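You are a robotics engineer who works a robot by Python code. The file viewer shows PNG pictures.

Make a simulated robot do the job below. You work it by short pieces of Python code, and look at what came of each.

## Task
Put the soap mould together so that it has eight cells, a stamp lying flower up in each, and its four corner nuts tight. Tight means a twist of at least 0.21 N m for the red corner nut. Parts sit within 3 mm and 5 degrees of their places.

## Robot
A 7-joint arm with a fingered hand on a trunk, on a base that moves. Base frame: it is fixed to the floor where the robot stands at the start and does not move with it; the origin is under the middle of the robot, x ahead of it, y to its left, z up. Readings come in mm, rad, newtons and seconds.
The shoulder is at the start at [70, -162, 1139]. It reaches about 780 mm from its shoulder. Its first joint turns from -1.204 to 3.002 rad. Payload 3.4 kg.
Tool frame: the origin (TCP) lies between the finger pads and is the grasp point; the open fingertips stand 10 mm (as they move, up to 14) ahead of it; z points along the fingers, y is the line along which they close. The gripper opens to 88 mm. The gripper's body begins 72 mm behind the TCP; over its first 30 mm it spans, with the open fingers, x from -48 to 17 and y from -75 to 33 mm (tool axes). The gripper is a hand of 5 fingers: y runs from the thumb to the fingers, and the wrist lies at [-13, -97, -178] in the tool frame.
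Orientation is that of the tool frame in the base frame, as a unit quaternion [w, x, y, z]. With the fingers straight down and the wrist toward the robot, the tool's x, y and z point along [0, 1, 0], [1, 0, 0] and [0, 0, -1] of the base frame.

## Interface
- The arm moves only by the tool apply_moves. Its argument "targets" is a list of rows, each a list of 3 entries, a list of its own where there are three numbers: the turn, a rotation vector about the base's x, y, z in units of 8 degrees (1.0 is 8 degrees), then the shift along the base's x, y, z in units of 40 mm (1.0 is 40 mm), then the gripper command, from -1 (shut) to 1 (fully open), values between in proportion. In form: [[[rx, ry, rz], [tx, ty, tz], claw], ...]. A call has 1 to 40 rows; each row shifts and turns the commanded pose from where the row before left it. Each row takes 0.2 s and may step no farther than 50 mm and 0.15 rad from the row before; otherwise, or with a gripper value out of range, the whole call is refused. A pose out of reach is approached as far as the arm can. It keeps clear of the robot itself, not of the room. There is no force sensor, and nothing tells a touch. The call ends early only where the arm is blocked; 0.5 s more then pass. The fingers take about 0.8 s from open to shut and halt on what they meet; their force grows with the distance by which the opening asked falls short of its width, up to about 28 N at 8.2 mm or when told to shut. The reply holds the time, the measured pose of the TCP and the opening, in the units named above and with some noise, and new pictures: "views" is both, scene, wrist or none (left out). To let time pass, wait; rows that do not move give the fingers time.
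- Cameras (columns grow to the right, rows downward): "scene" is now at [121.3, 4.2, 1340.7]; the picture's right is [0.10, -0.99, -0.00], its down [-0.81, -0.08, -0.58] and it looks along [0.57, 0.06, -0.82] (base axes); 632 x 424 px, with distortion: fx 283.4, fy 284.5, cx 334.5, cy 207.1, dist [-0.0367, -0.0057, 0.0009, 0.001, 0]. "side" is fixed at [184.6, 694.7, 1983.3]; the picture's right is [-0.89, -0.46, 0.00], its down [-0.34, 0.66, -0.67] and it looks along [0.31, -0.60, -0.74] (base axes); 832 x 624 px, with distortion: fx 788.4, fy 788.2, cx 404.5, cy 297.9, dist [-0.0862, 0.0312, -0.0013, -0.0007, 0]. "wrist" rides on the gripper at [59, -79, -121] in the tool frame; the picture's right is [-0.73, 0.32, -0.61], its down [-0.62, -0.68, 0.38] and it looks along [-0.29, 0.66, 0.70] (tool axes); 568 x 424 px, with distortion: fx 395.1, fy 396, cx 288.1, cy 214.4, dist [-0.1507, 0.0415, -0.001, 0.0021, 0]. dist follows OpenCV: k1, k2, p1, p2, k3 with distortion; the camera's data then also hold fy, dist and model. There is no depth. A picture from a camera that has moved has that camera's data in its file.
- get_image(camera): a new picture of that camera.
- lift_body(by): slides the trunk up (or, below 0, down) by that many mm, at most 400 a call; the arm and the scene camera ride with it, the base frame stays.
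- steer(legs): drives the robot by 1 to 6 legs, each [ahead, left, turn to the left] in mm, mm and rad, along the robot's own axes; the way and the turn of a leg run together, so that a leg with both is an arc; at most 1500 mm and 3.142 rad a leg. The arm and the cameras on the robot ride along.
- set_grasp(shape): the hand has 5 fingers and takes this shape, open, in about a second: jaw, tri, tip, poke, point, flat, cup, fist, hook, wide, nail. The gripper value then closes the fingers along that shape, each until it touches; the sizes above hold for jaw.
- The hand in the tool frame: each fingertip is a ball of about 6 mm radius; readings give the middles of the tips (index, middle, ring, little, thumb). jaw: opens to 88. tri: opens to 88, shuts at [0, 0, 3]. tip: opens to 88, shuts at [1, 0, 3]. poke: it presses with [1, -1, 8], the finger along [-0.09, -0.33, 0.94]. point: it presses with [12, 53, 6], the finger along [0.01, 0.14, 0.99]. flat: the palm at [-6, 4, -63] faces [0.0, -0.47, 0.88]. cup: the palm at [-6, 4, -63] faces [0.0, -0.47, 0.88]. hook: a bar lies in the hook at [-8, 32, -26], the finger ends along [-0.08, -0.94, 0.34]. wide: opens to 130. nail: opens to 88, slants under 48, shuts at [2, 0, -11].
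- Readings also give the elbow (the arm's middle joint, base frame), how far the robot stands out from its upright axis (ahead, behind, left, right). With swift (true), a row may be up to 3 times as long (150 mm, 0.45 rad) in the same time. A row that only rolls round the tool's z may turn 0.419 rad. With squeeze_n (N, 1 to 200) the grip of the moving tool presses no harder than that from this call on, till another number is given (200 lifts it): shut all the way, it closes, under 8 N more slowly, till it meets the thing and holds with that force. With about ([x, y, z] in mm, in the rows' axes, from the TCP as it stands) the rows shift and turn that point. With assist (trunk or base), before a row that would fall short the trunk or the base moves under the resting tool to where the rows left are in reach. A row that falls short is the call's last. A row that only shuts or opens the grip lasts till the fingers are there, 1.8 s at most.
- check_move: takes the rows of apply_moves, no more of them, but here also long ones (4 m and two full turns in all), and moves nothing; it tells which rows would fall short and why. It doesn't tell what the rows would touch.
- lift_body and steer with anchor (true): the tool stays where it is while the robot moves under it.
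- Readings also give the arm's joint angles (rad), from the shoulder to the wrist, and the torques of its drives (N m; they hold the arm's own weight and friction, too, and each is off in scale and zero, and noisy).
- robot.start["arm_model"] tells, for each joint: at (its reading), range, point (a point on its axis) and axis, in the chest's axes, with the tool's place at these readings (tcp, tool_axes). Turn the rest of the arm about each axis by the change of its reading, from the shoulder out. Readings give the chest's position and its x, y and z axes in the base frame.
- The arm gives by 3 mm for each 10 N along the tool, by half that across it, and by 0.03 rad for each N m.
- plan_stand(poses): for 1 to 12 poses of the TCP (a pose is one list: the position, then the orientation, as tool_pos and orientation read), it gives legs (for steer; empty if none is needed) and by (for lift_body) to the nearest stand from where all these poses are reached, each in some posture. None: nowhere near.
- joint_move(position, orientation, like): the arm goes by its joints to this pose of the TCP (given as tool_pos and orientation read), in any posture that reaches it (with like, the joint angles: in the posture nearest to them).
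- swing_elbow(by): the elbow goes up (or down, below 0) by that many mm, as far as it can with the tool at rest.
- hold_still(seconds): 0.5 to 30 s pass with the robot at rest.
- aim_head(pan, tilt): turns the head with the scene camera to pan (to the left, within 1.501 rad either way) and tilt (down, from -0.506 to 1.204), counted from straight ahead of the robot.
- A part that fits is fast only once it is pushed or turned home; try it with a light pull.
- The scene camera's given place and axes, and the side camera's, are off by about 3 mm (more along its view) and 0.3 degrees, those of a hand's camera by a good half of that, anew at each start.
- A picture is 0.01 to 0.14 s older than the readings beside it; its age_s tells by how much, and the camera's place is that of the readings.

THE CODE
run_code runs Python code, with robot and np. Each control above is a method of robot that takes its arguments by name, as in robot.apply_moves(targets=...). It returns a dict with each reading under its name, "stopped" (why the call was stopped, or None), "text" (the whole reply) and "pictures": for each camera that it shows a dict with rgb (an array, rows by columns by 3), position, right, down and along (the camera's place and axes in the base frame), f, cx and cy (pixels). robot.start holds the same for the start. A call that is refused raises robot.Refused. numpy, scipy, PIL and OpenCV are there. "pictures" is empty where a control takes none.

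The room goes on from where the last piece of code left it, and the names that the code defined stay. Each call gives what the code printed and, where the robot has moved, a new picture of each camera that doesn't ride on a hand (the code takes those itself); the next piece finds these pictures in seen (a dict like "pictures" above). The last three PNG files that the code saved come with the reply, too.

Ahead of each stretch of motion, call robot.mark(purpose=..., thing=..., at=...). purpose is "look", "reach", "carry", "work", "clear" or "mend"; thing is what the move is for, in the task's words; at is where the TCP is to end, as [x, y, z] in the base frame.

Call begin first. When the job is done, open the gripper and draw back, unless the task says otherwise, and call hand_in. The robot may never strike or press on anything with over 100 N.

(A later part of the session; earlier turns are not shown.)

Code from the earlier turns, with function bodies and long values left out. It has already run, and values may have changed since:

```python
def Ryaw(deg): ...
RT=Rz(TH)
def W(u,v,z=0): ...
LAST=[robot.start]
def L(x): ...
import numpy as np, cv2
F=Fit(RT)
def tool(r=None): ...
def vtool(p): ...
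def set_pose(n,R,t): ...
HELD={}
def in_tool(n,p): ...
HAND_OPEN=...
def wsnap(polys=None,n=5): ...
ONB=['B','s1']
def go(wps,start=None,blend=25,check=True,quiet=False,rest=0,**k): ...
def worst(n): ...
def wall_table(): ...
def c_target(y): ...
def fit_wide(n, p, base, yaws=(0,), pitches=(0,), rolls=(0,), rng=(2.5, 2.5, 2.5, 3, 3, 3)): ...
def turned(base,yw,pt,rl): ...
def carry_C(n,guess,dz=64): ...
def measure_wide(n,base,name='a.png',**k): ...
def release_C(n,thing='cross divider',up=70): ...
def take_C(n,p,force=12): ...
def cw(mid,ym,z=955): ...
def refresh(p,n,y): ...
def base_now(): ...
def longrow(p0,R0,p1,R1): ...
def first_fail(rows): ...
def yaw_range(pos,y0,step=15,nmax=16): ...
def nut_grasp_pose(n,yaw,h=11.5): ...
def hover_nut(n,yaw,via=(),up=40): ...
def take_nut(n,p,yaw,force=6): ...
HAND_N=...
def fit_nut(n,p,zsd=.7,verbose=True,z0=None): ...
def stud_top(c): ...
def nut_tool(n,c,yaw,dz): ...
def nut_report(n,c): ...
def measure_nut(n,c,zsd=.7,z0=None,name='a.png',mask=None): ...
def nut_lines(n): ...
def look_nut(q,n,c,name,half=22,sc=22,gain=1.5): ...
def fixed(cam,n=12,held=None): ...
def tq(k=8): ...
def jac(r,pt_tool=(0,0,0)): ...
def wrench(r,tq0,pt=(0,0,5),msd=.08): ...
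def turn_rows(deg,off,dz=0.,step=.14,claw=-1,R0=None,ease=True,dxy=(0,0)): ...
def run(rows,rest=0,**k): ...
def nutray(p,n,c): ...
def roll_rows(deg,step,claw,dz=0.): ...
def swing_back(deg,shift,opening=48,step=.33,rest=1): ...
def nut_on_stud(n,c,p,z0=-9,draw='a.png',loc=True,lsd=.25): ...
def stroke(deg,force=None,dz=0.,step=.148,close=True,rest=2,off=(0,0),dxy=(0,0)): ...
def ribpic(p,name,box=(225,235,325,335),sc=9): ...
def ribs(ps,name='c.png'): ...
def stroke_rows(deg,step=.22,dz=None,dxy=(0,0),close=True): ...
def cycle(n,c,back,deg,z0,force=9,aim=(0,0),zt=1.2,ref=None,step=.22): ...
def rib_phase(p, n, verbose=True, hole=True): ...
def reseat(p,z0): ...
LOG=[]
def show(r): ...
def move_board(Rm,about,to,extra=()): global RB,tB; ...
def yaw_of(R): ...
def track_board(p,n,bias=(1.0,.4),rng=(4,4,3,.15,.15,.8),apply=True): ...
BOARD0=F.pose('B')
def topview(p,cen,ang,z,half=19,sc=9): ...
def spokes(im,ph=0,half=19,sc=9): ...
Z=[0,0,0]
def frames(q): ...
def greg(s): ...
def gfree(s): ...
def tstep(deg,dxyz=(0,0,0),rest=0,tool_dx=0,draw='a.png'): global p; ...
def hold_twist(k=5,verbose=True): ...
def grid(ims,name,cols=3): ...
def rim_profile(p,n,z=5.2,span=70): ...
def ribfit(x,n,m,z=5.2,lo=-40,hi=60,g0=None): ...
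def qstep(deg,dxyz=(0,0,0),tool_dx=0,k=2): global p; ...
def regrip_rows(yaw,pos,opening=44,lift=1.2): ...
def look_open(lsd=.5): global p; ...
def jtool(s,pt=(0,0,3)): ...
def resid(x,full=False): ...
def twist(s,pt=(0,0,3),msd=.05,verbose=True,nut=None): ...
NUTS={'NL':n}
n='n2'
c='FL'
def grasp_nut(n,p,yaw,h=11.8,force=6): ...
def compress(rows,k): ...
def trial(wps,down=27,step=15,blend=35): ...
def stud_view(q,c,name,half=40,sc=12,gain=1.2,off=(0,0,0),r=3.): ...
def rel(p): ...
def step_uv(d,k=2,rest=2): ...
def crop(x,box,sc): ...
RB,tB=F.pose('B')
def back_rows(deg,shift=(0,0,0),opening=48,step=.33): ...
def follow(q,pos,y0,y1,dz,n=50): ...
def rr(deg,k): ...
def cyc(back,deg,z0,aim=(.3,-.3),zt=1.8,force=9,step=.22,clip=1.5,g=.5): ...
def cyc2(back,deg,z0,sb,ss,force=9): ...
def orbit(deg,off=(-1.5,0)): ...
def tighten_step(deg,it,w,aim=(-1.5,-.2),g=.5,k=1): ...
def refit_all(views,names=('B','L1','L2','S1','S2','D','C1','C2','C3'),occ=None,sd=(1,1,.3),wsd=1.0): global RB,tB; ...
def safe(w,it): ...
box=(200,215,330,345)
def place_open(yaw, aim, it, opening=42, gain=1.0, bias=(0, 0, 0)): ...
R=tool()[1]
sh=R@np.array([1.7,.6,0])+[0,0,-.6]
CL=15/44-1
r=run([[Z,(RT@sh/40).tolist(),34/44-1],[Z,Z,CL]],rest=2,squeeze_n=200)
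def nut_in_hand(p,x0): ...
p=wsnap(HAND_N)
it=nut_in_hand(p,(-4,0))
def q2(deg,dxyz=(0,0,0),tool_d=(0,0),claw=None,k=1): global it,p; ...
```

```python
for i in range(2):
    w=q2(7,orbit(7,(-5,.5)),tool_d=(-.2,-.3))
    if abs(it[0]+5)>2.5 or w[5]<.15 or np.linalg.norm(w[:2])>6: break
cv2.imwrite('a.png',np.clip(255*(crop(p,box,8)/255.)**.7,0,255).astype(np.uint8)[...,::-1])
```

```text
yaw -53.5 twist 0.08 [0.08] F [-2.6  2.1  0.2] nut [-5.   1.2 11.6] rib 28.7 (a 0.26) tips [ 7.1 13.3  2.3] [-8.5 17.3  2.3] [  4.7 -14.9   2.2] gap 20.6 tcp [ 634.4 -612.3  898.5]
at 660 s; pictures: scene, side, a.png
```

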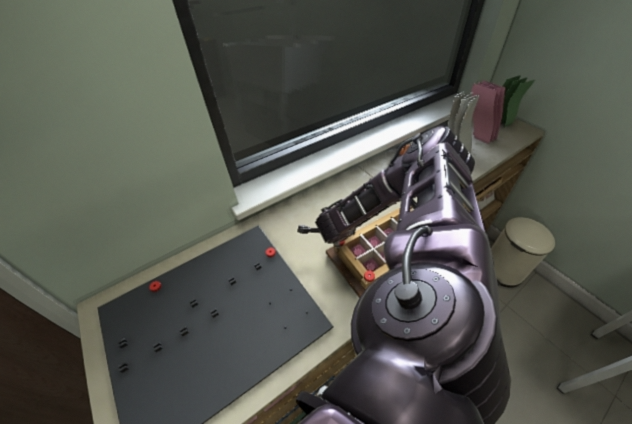

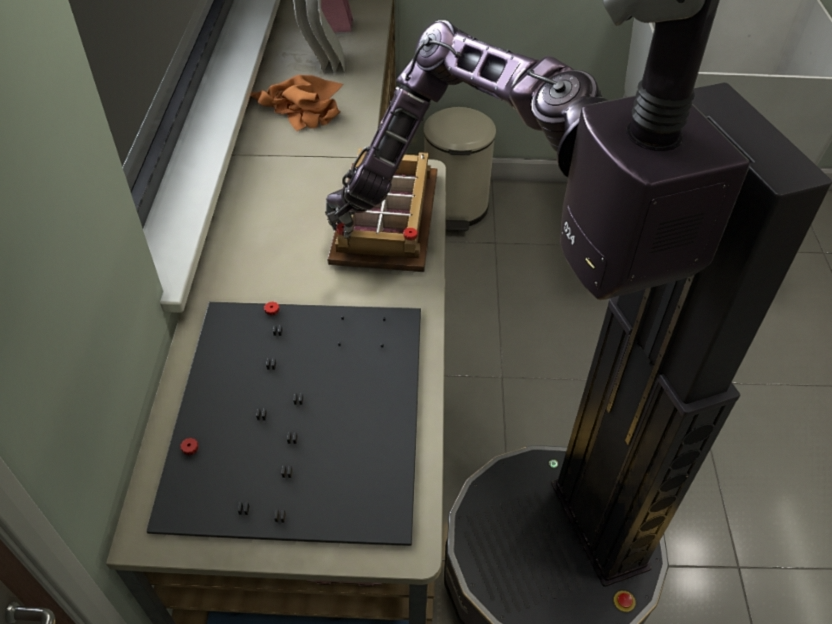

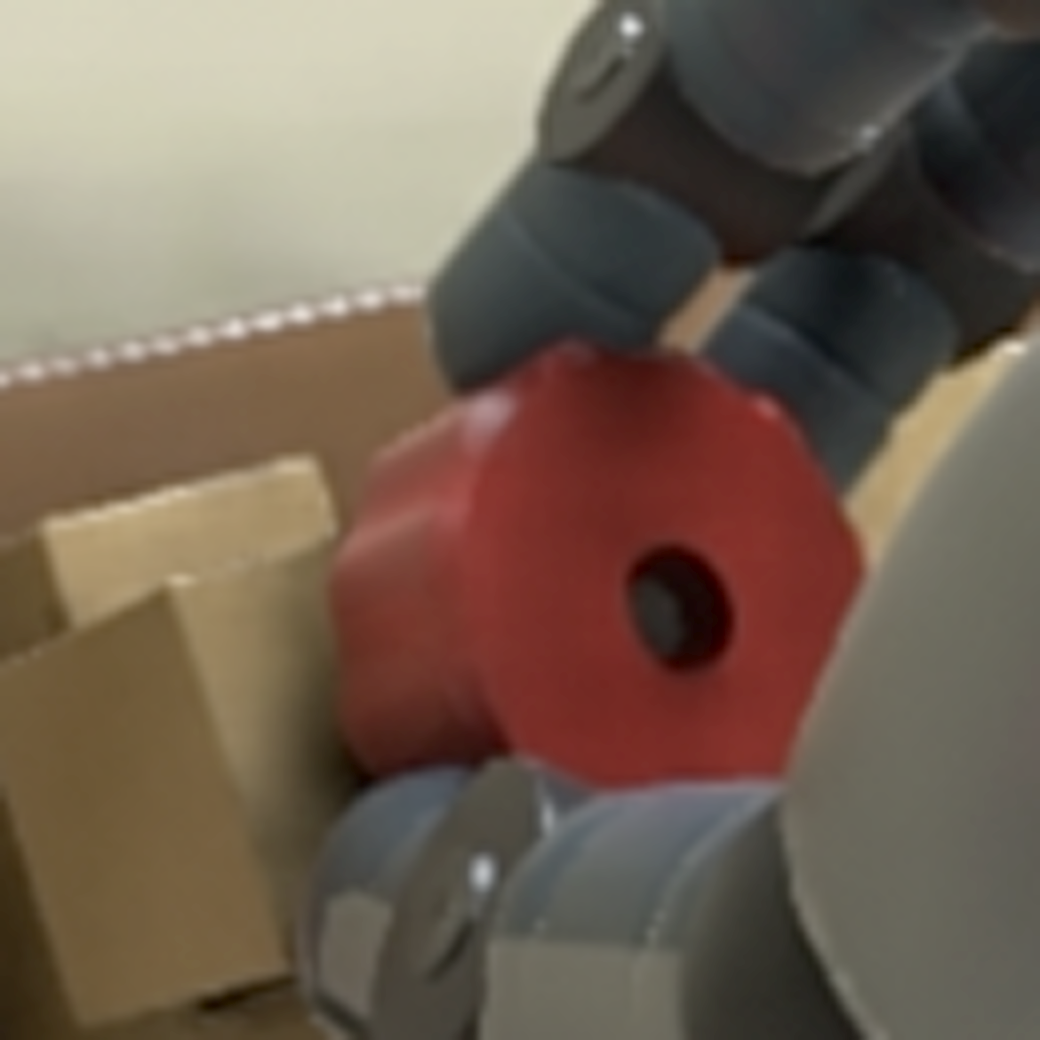

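```python
pa=p; rr_=robot.get_image(camera='wrist'); print({k:v for k,v in rr_.items() if k not in('pictures',)}, rr_['pictures']['wrist'].get('age_s'))
p=wsnap(HAND_N)
cv2.imwrite('a.png',np.clip(255*(np.hstack([crop(x,box,6) for x in (pa,p)])/255.)**.7,0,255).astype(np.uint8)[...,::-1])
```

```text
{'stopped': None, 'text': 'taken', 'taken': ''} 0.141
at 660 s; pictures: a.png
```

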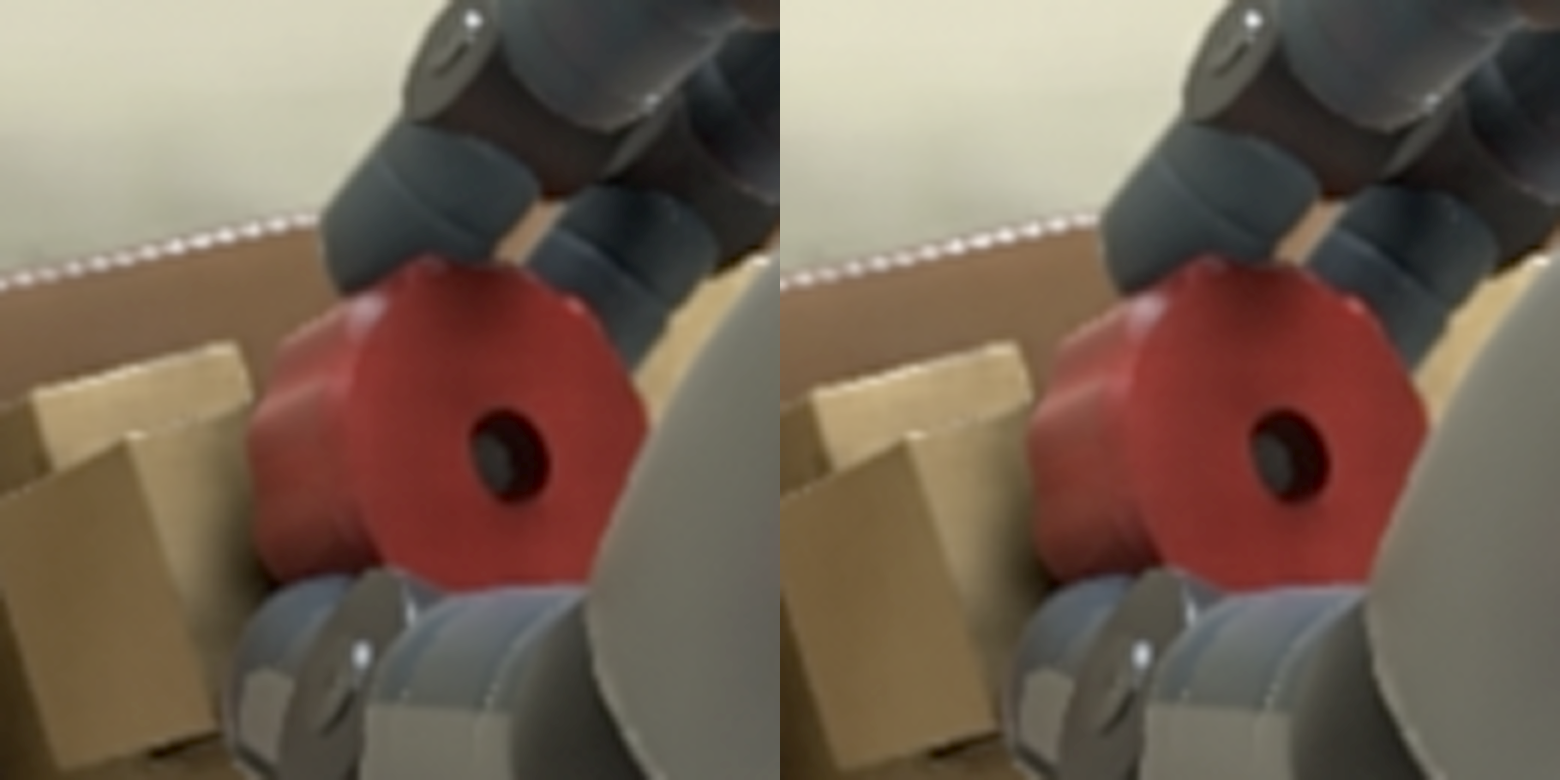

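```python
r=run([[Z,Z,36/44-1]]); w_open=twist(r)
t0,R0=tool(); tgt=np.array([632.6,-612.6,899.4])
r=run(regrip_rows(-37,tgt,opening=40,lift=.8),rest=2); twist(r); it=look_open(); print(tool()[0])
```

```text
t 661.0 stop None tcp(uv) [ 633.49 -614.89  898.5 ] rpy [ -0.26   0.02 -53.76] gap 36.1 base [ 136.41 -275.04] 20.74 chest z 1332.9
   q [1.063, 1.347, -1.95, 1.681, 0.529, -1.037, 2.279] tq [5.46, 3.45, 2.9, 0.03, -0.46, -0.15, 0.02] elbow [ 433.53 -646.89 1277.6 ]
   tips [[7.4, 22.9, 3.1], [-8.3, 23.9, 2.5]] [0.1, -25.4, 2.2] roll room [1.92, -1.047]
   t 661.0 F [0.3 0.3 0.3] M [ 0.01 -0.01] TWIST -0.01 +- 0.04 res [ 0.2 -0.4  0.3 -0.4  0.4 -0.1 -0.2] gap 36.1
t 662.3 stop None tcp(uv) [ 633.67 -611.66  899.8 ] rpy [ -0.27   0.22 -37.03] gap 39.1 base [ 136.5  -275.08] 20.74 chest z 1332.9
   q [1.04, 1.414, -1.958, 1.717, 0.358, -0.862, 2.138] tq [4.5, 4.16, 2.83, 0.31, -0.43, -0.13, 0.08] elbow [ 418.25 -658.06 1283.9 ]
   tips [[7.3, 26.1, 2.5], [-7.7, 25.7, 3.2]] [-0.5, -26.5, 3.7] roll room [2.269, -0.873]
   t 662.3 F [-0.  -0.2 -0.2] M [-0.01  0.02] TWIST 0.04 +- 0.04 res [-0.8  0.8 -0.2  0.4 -0.8  0.2  0.4] gap 39.1
locate [105, 104, 104, 100, 96] n=276 med 0.32 inl 0.79 [ 1.97 -0.54 -1.27 -0.06 -0.1  -0.1 ] sd [0.31 0.15 0.19]
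   nut [37, 37, 37, 37, 37] n=64 med 0.24 off tip [ -0.22  -0.31 -12.54] sd [0.14 0.37 0.48] in tool [-6.19 -2.72 12.92] vtool [ 635.02 -612.28  899.38]
   ribs open [0.05 0.32 0.2 ]
[ 633.67 -611.66  899.8 ]
at 662 s; pictures: scene, side
```

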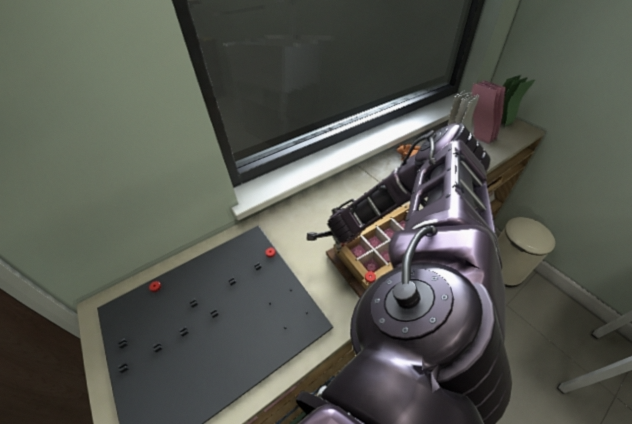

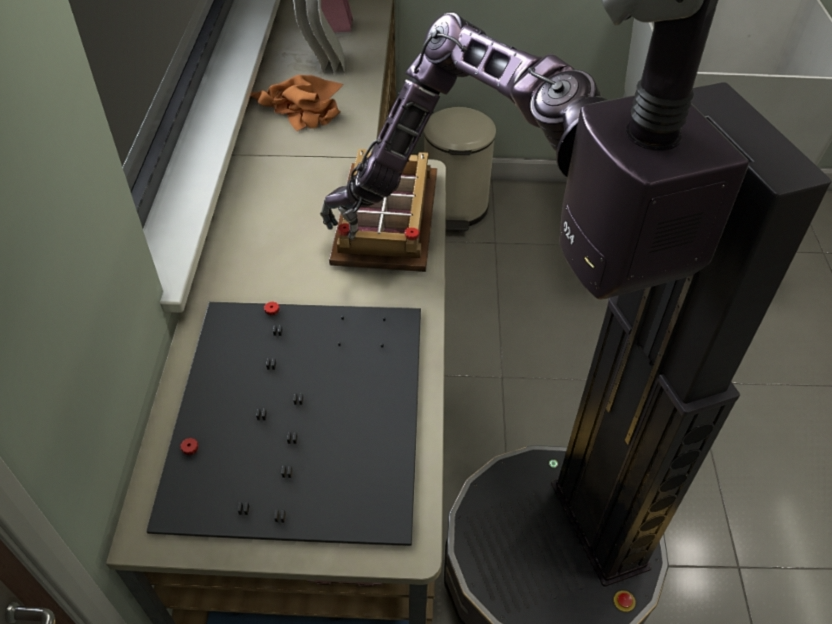

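```python
R=tool()[1]; sh=R@np.array([-1.7,-2.6,0])+[0,0,-.5]
r=run([[Z,(RT@sh/40).tolist(),35/44-1]],rest=2); twist(r)
p=wsnap(HAND_OPEN); track_board(p,n,bias=(-1.,-.3)); it=look_open(); print(tool()[0])
```

```text
t 663.0 stop None tcp(uv) [ 630.43 -611.03  898.3 ] rpy [ -0.27   0.22 -37.03] gap 35.0 base [ 136.5  -275.08] 20.74 chest z 1332.9
   q [1.033, 1.417, -1.96, 1.724, 0.347, -0.866, 2.149] tq [4.72, 4.17, 2.81, 0.22, -0.31, -0.13, 0.02] elbow [ 420.32 -660.25 1287.3 ]
   tips [[7.5, 22.8, 3.4], [-6.9, 22.3, 3.0]] [0.3, -23.0, 2.2] roll room [2.269, -0.873]
   t 663.0 F [-0.2 -0.4 -0.5] M [0.02 0.  ] TWIST 0.00 +- 0.04 res [ 0.4  0.5  0.3 -0.5  0.6  0.4 -0.3] gap 35.0
track [123, 123, 122, 122, 122, 112, 101] med 0.32 board moved at the hand [-3.12  0.85  0.5 ] turn 0.96
locate [124, 124, 124, 124, 124] n=323 med 0.33 inl 0.74 [-0.82 -0.26 -0.63 -0.03  0.   -0.04] sd [0.27 0.13 0.17]
   nut [40, 40, 40, 40, 40] n=68 med 0.28 off tip [  0.18  -0.15 -11.9 ] sd [0.14 0.35 0.46] in tool [-4.24 -0.17 12.1 ] vtool [ 629.14 -611.35  899.2 ]
   ribs open [23.74  0.09  0.39]
[ 630.43 -611.03  898.3 ]
at 663 s; pictures: scene, side
```

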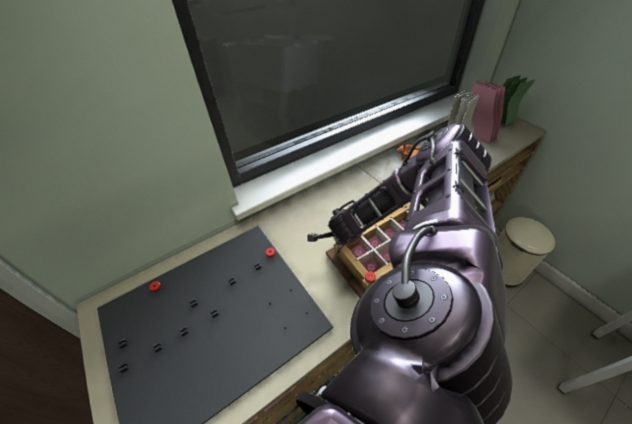

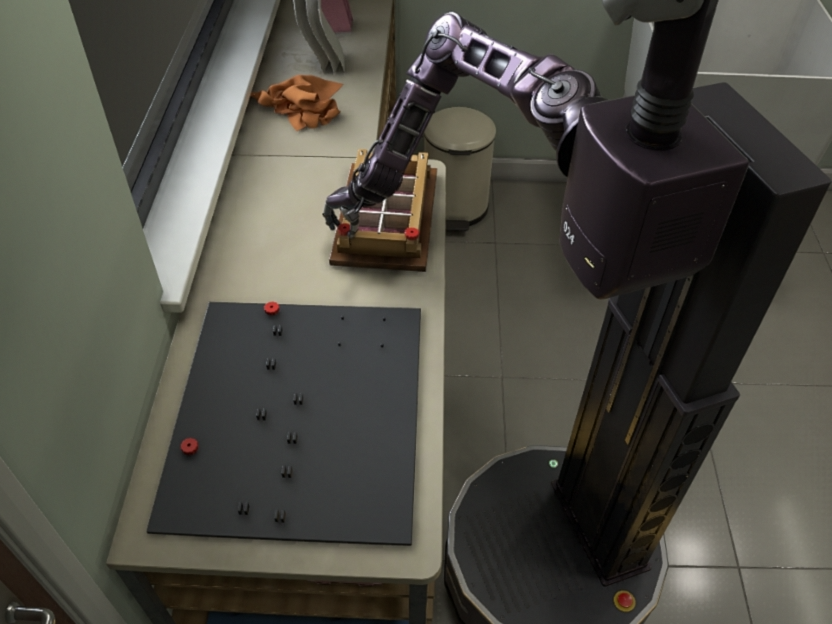

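```python
CL=14.5/44-1
r=run([[Z,Z,CL]],rest=1,squeeze_n=200); w=twist(r)
w=q2(18,orbit(18,(-4.3,.3)),tool_d=(-.5,-.3))
for i in range(3):
    f=np.array(LAST[0]['fingertips'])
    if abs(it[0]+4.7)>2.5 or f[4][0]>0 or np.linalg.norm(w[:2])>6 or f[1][0]<-11: break
    w=q2(6,orbit(6,(-5,.5)),tool_d=(-.1,-.2))
cv2.imwrite('a.png',np.clip(255*(crop(p,box,8)/255.)**.7,0,255).astype(np.uint8)[...,::-1])
```

```text
t 664.6 stop None tcp(uv) [ 630.66 -611.02  900.2 ] rpy [ -0.27   0.22 -37.03] gap 18.3 base [ 136.5  -275.08] 20.74 chest z 1332.9
   q [1.033, 1.415, -1.96, 1.724, 0.346, -0.866, 2.15] tq [4.25, 4.21, 2.27, -0.37, -0.06, -0.31, -0.05] elbow [ 420.32 -660.25 1287.3 ]
   tips [[7.5, 11.7, 2.5], [-7.0, 16.3, 4.5]] [-0.3, -18.1, 1.8] roll room [2.269, -0.873]
   t 664.6 F [-1.5  0.   0.6] M [ 0.03 -0.03] TWIST 0.01 +- 0.04 res [ 1.1 -0.7  0.8 -1.   1.7  0.  -0.9] gap 18.3
yaw -54.6 twist 0.15 [0.15] F [-3.9 -1.8 -1.9] nut [-6.5 -0.  12.3] rib 28.2 (a 0.31) tips [ 8.2 12.4  2.9] [-7.1 16.7  3.7] [ -2.7 -17.9   2.2] gap 18.8 tcp [ 631.4 -610.4  898.7]
yaw -60.7 twist 0.19 [0.19] F [-5.8 -1.1  1.8] nut [-7.6 -0.6 11.3] rib 0.1 (a 0.21) tips [ 6.3 11.4  3.2] [-5.7 17.8  3.4] [  0.8 -17.    2.6] gap 18.0 tcp [ 632.9 -610.7  898.6]
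at 667 s; pictures: scene, side, a.png
```

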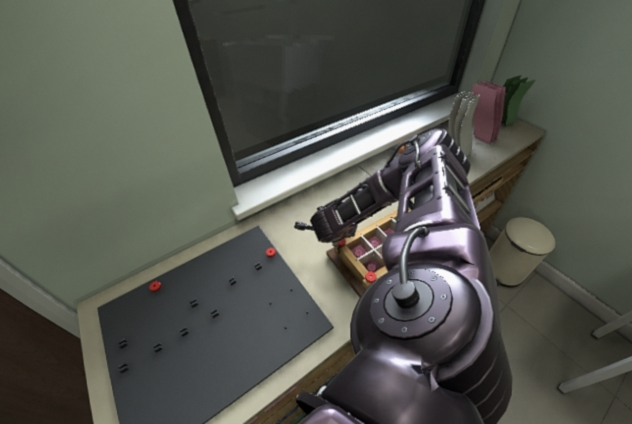

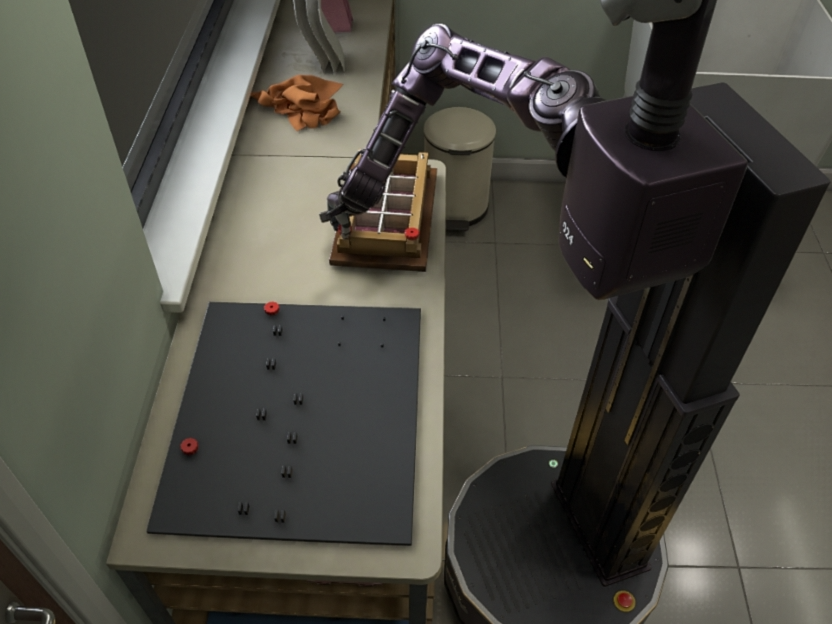

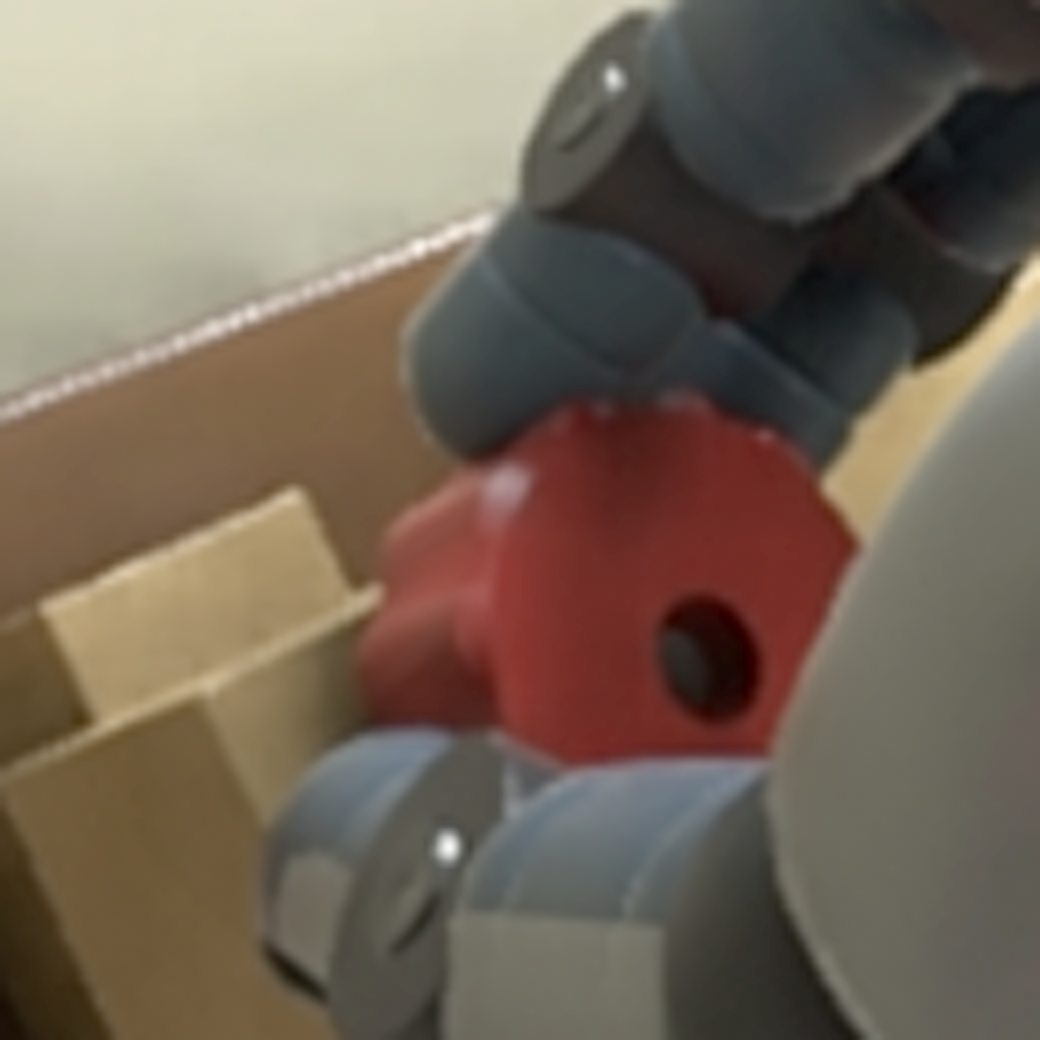

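```python
r=run([[Z,Z,36/44-1]]); w_open=twist(r)
p=wsnap(HAND_OPEN); track_board(p,n,bias=(-.3,0)); it=look_open()
r=place_open(-35,(-5.7,-.5,12.4),it,opening=40); twist(r); it=look_open(); print(tool()[0])
```

```text
t 668.1 stop None tcp(uv) [ 629.23 -612.9   898.  ] rpy [ -0.31   0.16 -61.1 ] gap 37.3 base [ 136.5  -275.08] 20.74 chest z 1333.2
   q [1.028, 1.33, -1.888, 1.677, 0.597, -1.121, 2.335] tq [6.11, 4.04, 2.77, 0.17, -0.45, -0.16, 0.05] elbow [ 435.16 -646.   1272.8 ]
   tips [[7.1, 24.5, 3.5], [-7.7, 25.2, 2.8]] [0.4, -25.8, 2.1] roll room [1.745, -1.222]
   t 668.1 F [ 0.2  0.1 -0. ] M [0.01 0.01] TWIST 0.01 +- 0.04 res [ 1.7  0.7 -1.  -0.   0.2  0.4  0. ] gap 37.3
track [149, 149, 148, 148, 148, 145, 133] med 0.22 board moved at the hand [1.54 0.34 0.81] turn 0.02
locate [151, 151, 151, 151, 150] n=306 med 0.21 inl 0.80 [-0.39 -0.14 -0.79  0.06 -0.07 -0.01] sd [0.26 0.17 0.17]
   nut [48, 48, 48, 48, 48] n=79 med 0.28 off tip [ -0.29  -0.84 -12.92] sd [0.1  0.36 0.46] in tool [-3.8   0.59 12.2 ] vtool [ 630.49 -612.62  898.3 ]
   ribs open [25.86  0.12  0.3 ]
t 669.6 stop None tcp(uv) [ 629.68 -611.45  898.5 ] rpy [ -0.07  -0.09 -35.08] gap 39.6 base [ 136.5  -275.08] 20.74 chest z 1333.2
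   q [0.979, 1.424, -1.909, 1.726, 0.312, -0.845, 2.14] tq [4.27, 4.68, 2.7, 0.17, -0.39, -0.12, 0.09] elbow [ 417.58 -660.18 1286.2 ]
   tips [[6.7, 24.8, 2.8], [-7.2, 25.6, 3.2]] [0.1, -27.1, 1.6] roll room [2.269, -0.698]
   t 669.6 F [-0.1  0.2  0.6] M [-0.    0.03] TWIST 0.05 +- 0.04 res [-0.6  1.2 -0.3  0.1 -0.7  0.5  0.4] gap 39.6
locate [125, 125, 125, 124, 114] n=294 med 0.27 inl 0.85 [ 1.21 -0.13 -0.09 -0.1  -0.02  0.05] sd [0.27 0.13 0.17]
   nut [39, 39, 39, 39, 39] n=66 med 0.19 off tip [  0.28  -0.23 -11.92] sd [0.15 0.35 0.45] in tool [-5.   -0.18 11.16] vtool [ 631.   -610.38  898.27]
   ribs open [28.63  0.31  0.14]
[ 629.68 -611.45  898.5 ]
at 670 s; pictures: scene, side
```

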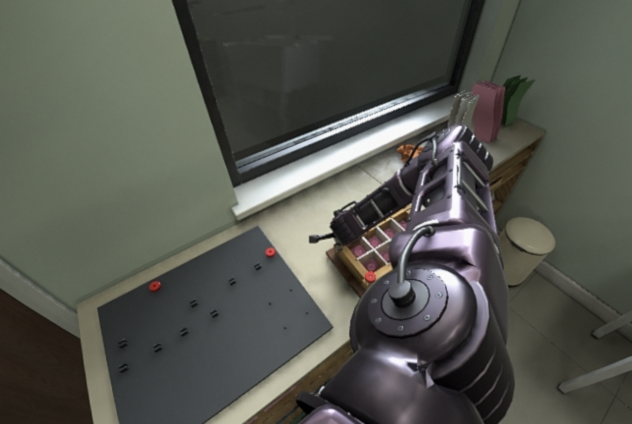

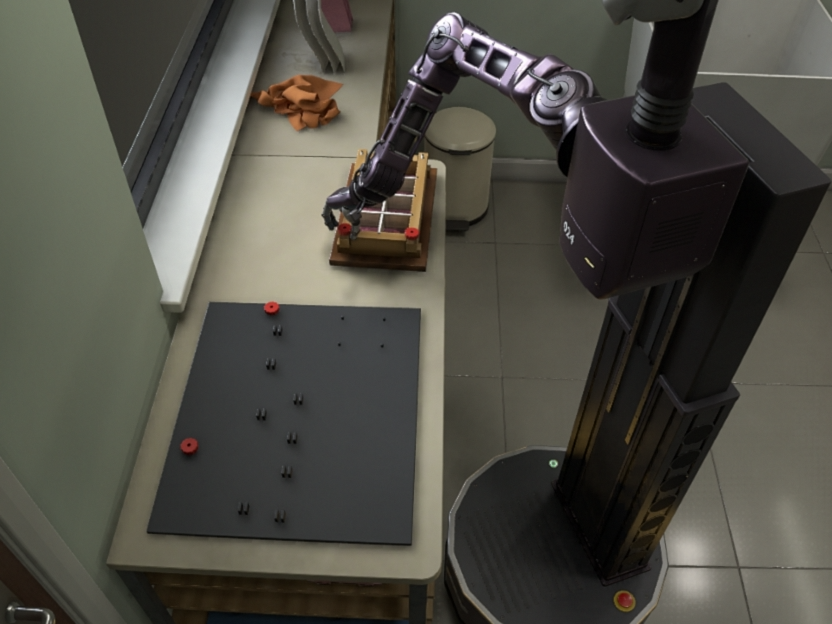

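```python
CL=15.5/44-1
r=run([[Z,Z,CL]],rest=2,squeeze_n=200); w=twist(r)
p=wsnap(HAND_N); it=nut_in_hand(p,(-5,0)); f=np.array(r['fingertips']); print(it,ribfit(p,n,12,lo=-55,hi=15),'dist',np.linalg.norm(f[[0,1,4],:2]-it[:2],axis=1))
cv2.imwrite('a.png',np.clip(255*(crop(p,box,8)/255.)**.7,0,255).astype(np.uint8)[...,::-1])
```

```text
t 671.2 stop None tcp(uv) [ 630.06 -608.53  898.5 ] rpy [ -0.07  -0.09 -35.08] gap 18.6 base [ 136.5  -275.08] 20.74 chest z 1332.5
   q [0.979, 1.422, -1.909, 1.726, 0.312, -0.845, 2.142] tq [5.09, 5.47, 2.79, -1.03, -0.55, -0.43, 0.04] elbow [ 417.58 -660.18 1286.2 ]
   tips [[6.9, 13.2, 2.2], [-7.9, 17.3, 3.7]] [0.9, -16.4, 1.6] roll room [2.269, -0.698]
   t 671.2 F [-1.3  1.7 -0.6] M [0.01 0.01] TWIST 0.03 +- 0.04 res [ 1.2  0.8 -0.5 -0.4  0.3  0.6 -0.1] gap 18.6
[-5.35  0.62 10.83] (np.float64(2.7436288088459366), np.float64(0.40573148332621206), np.float64(0.3049804516561232)) dist [17.55 16.87 18.13]
at 671 s; pictures: scene, side, a.png
```

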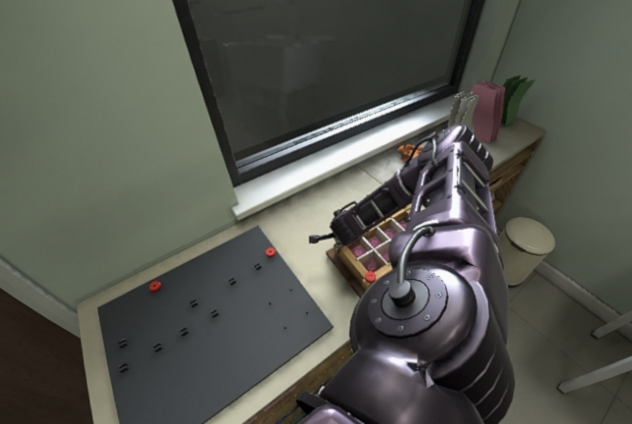

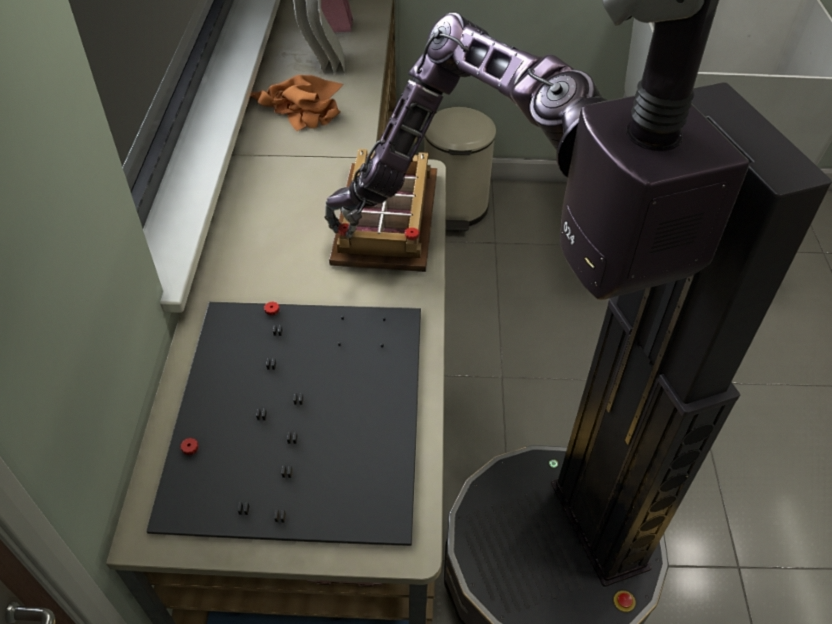

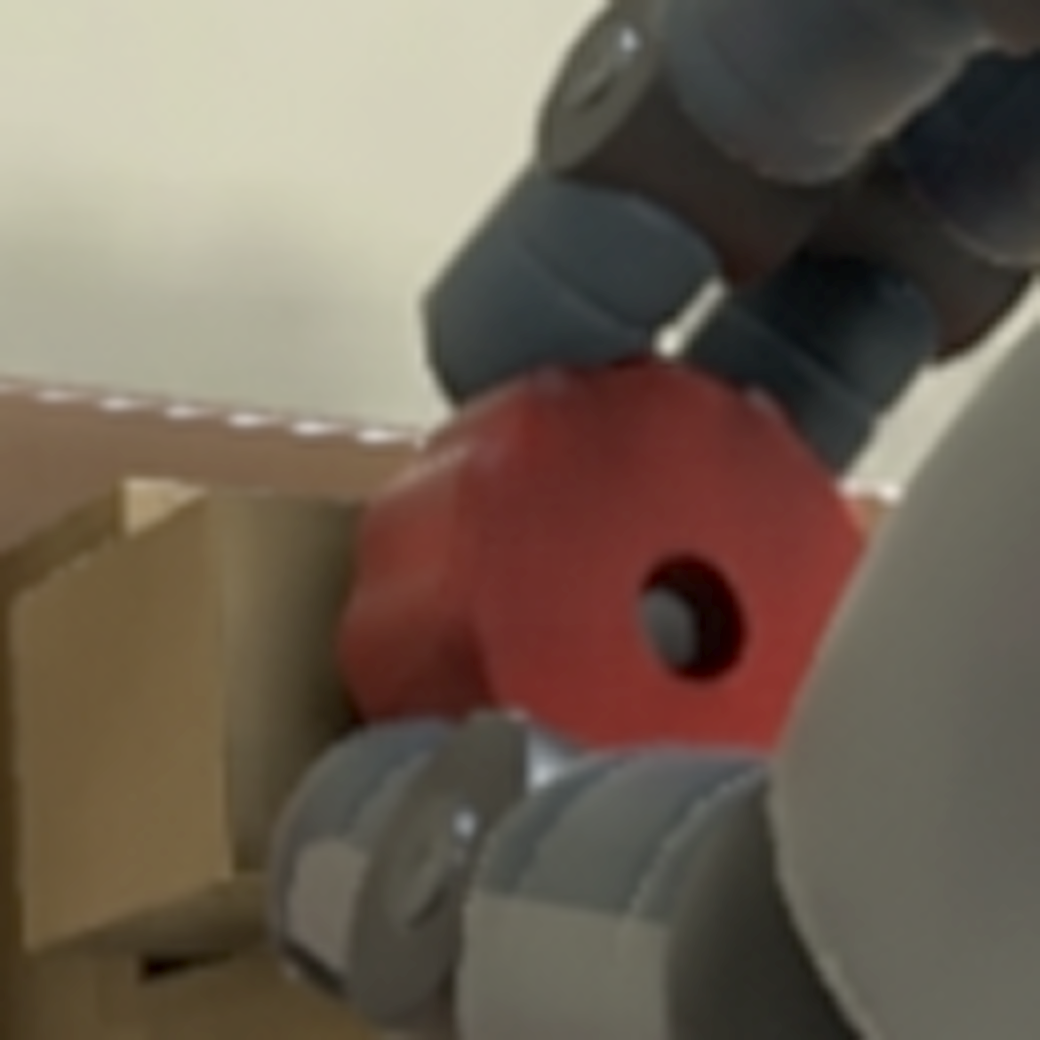

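```python
w=q2(12,orbit(12,(-5,.5)),tool_d=(-1.0,0))
for i in range(4):
    f=np.array(LAST[0]['fingertips'])
    if abs(it[0]+5)>2.8 or f[4][0]>1.5 or np.linalg.norm(w[:2])>6 or f[1][0]<-11.5: break
    w=q2(6,orbit(6,(-5,.5)),tool_d=(-.3 if w[0]>-3.5 else 0,0))
cv2.imwrite('a.png',np.clip(255*(crop(p,box,8)/255.)**.7,0,255).astype(np.uint8)[...,::-1])
```

```text
yaw -46.7 twist 0.12 [0.12] F [-4.1  3.  -1.4] nut [-6.8  0.9 11.9] rib 28.9 (a 0.40) tips [ 6.8 12.1  2. ] [-8.4 17.2  3. ] [ -2.1 -16.9   2.6] gap 19.7 tcp [ 631.2 -610.3  898.1]
yaw -52.3 twist 0.26 [0.26] F [-3.8  3.9 -1.4] nut [-7.2  1.  12.3] rib 27.0 (a 0.24) tips [ 6.8 12.1  2. ] [-7.5 17.6  3.1] [ -3.1 -16.9   2.5] gap 19.2 tcp [ 632.1 -609.7  897.9]
yaw -58.5 twist 0.13 [0.13] F [-5.7  2.4 -1.3] nut [-9.4  0.8 13.2] rib 1.6 (a 0.22) tips [ 7.  11.7  2.8] [-7.1 17.1  2.8] [  1.4 -15.2   1.8] gap 17.7 tcp [ 634.1 -609.6  900.2]
at 674 s; pictures: scene, side, a.png
```

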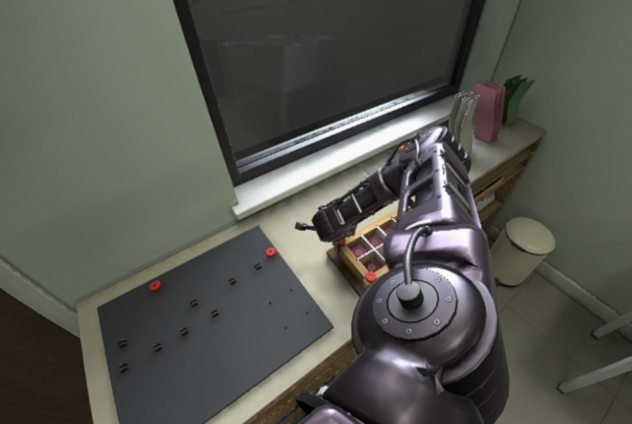

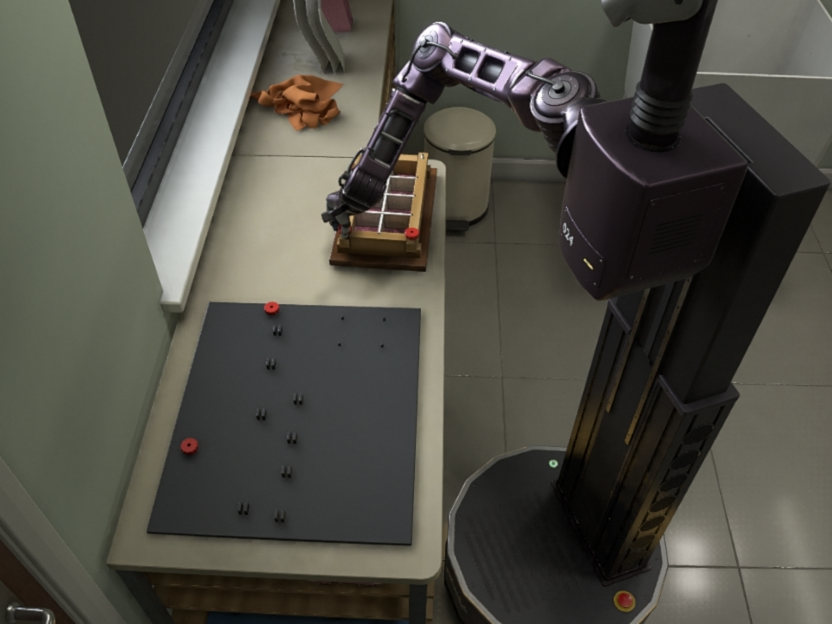

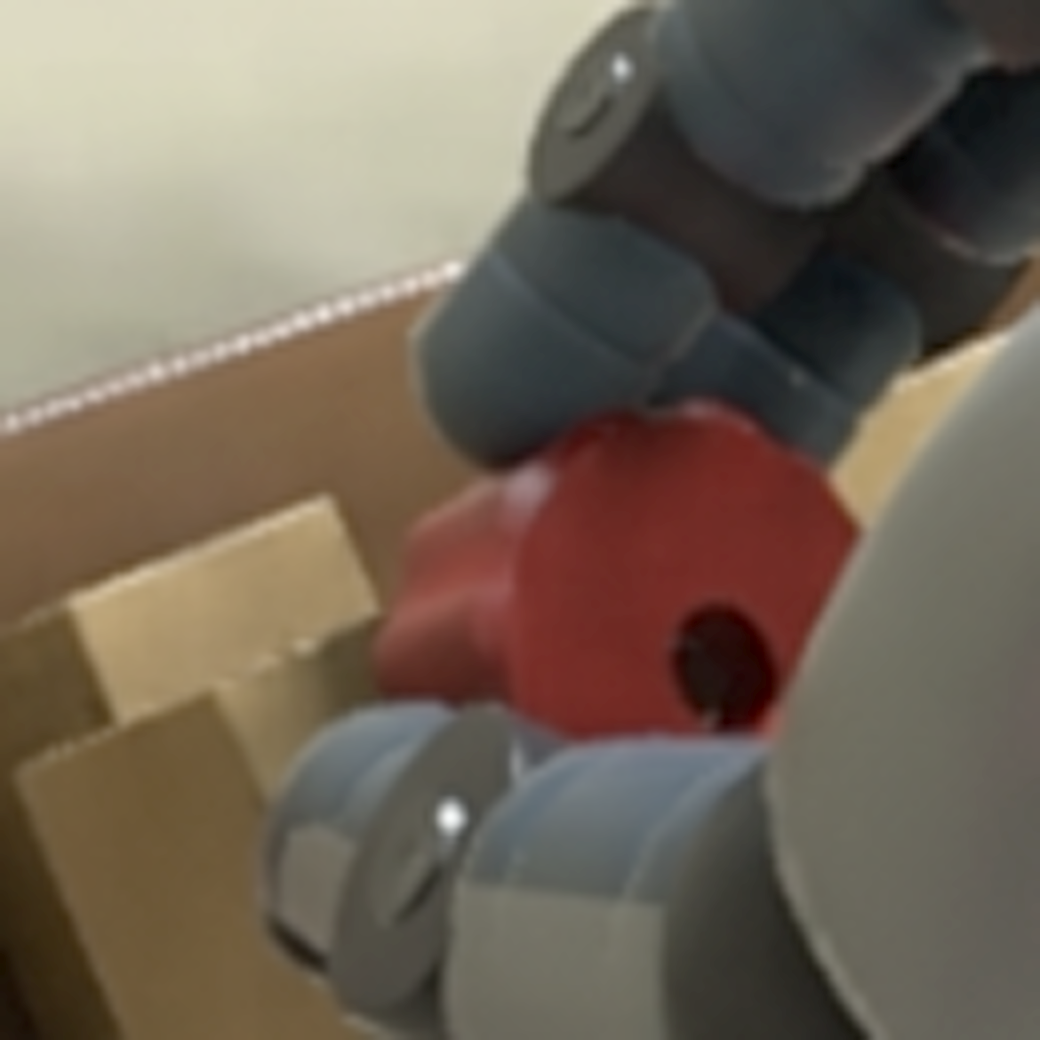

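```python
robot.mark(purpose='clear',thing='corner nut',at=L(W(*(tool()[0]+[0,0,22]))))
r=run([[Z,Z,44/44-1]]); twist(r)
p=wsnap(HAND_OPEN); track_board(p,n,bias=(-.3,0)); it=look_open()
set_pose(n,np.eye(3),stud_top(c)+[0,0,-12.4]); ONB.append(n); HELD.pop(n,None); NUTS[c]=n; pFL=p
qs=fixed('side'); print(stud_top('FL'),stud_top('NL'),tB-BOARD0[1],F.G['B.a'])
t0,R0=tool(); st=stud_top('NL')
for Y in (-10,-25,-40):
    t1=st-Ryaw(Y)@np.array([-5,0,0])+[0,0,1]
    print(Y,trial([(t0+[0,0,22],R0,None,12),(t1+[0,0,24],Ryaw(Y),None),(t1+[0,0,20],Ryaw(Y),None)],down=20,step=10))
```

```text
t 675.4 stop None tcp(uv) [ 632.17 -612.28  899.5 ] rpy [ -0.19   0.36 -58.79] gap 43.8 base [ 136.5  -275.08] 20.74 chest z 1331.5
   q [1.084, 1.337, -1.955, 1.681, 0.585, -1.086, 2.321] tq [5.72, 3.39, 2.69, 0.06, -0.46, -0.18, 0.04] elbow [ 437.63 -644.5  1276.4 ]
   tips [[6.8, 28.3, 2.4], [-8.3, 28.0, 3.6]] [0.6, -29.6, 2.2] roll room [1.745, -1.222]
   t 675.4 F [0.1 0.3 0.5] M [-0.  0.] TWIST 0.00 +- 0.04 res [ 1.  -0.3 -0.7  0.1 -0.1 -0.1  0.1] gap 43.8
track [142, 142, 141, 141, 141, 141, 140] med 0.21 board moved at the hand [-0.81  0.16  1.07] turn 0.09
locate [140, 140, 140, 140, 139] n=315 med 0.23 inl 0.76 [-0.2   0.48 -0.13  0.01  0.01  0.03] sd [0.25 0.17 0.18]
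   nut [48, 48, 48, 48, 48] n=73 med 0.22 off tip [ -0.23  -0.58 -12.41] sd [0.09 0.38 0.49] in tool [-5.13 -1.64 12.47] vtool [ 631.95 -613.36  899.07]
   ribs open [28.67  0.18  0.31]
   side 851 med|r| 0.35 inl 0.75
[-0.41 -0.2  -0.53  0.    0.01  0.  ]
[ 626.95 -613.99  899.02] [ 491.23 -606.39  899.02] [-2.96 18.71  0.  ] -3.2053613367869502
-10 ok 10 rows; cw 90 (row 16: joint 6, 7 at its end (1 is at the shoulder); short
-25 ok 8 rows; cw 70 (row 13: joint 6, 7 at its end (1 is at the shoulder); short
-40 ok 7 rows; cw 60 (row 12: joint 6, 7 at its end (1 is at the shoulder); short
at 675 s; pictures: scene, side
```

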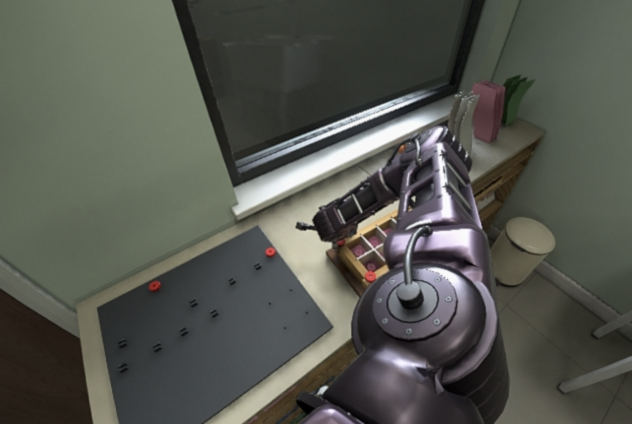

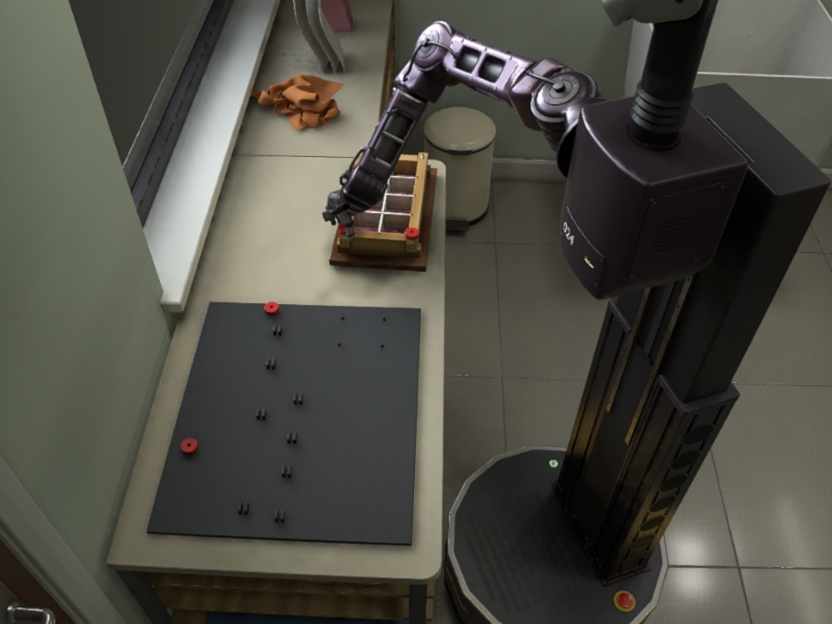

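```python
n='n3'; c='NL'; Y=-28
t0,R0=tool(); t1=stud_top(c)-Ryaw(Y)@np.array([-4.8,0,0])+[0,0,1]
robot.mark(purpose='reach',thing='corner nut',at=L(W(*t1)))
r=go([(t0+[0,0,24],R0,None,12),(t1+[0,0,28],Ryaw(Y),None),(t1+[0,0,15],Ryaw(Y),None,12)],blend=14,rest=2); twist(r)
ONB.remove(n); it=look_open(); F.draw(p,ONB+[n],'a.png',occ=ONB+[n],gain=1.15)
```

```text
t 677.7 stop None tcp(uv) [ 492.28 -601.86  917.6 ] rpy [  0.01  -0.32 -28.34] gap 43.8 base [ 136.5  -275.08] 20.74 chest z 1332.5
   q [0.88, 1.651, -2.117, 2.159, -0.161, -1.0, 2.417] tq [1.34, 4.64, 1.76, 1.45, -0.26, -0.21, 0.02] elbow [ 356.9  -692.38 1321.7 ]
   t 677.7 F [-0.1  0.2  0.4] M [ 0.01 -0.02] TWIST 0.01 +- 0.04 res [ 0.2  0.1  0.8  0.1  0.8  0.1 -0.4] gap 43.8
locate [229, 227, 227, 227, 227] n=729 med 0.28 inl 0.77 [-1.2  -0.5   0.14  0.04  0.01  0.31] sd [0.23 0.2  0.18]
   nut [62, 62, 62, 61, 61] n=104 med 0.30 off tip [  0.31  -0.64 -13.15] sd [0.16 0.3  0.41] in tool [-4.35  2.06 30.23] vtool [ 491.62 -602.24  916.11]
   ribs open [12.03  0.43  0.15]
at 678 s; pictures: scene, side, a.png
```

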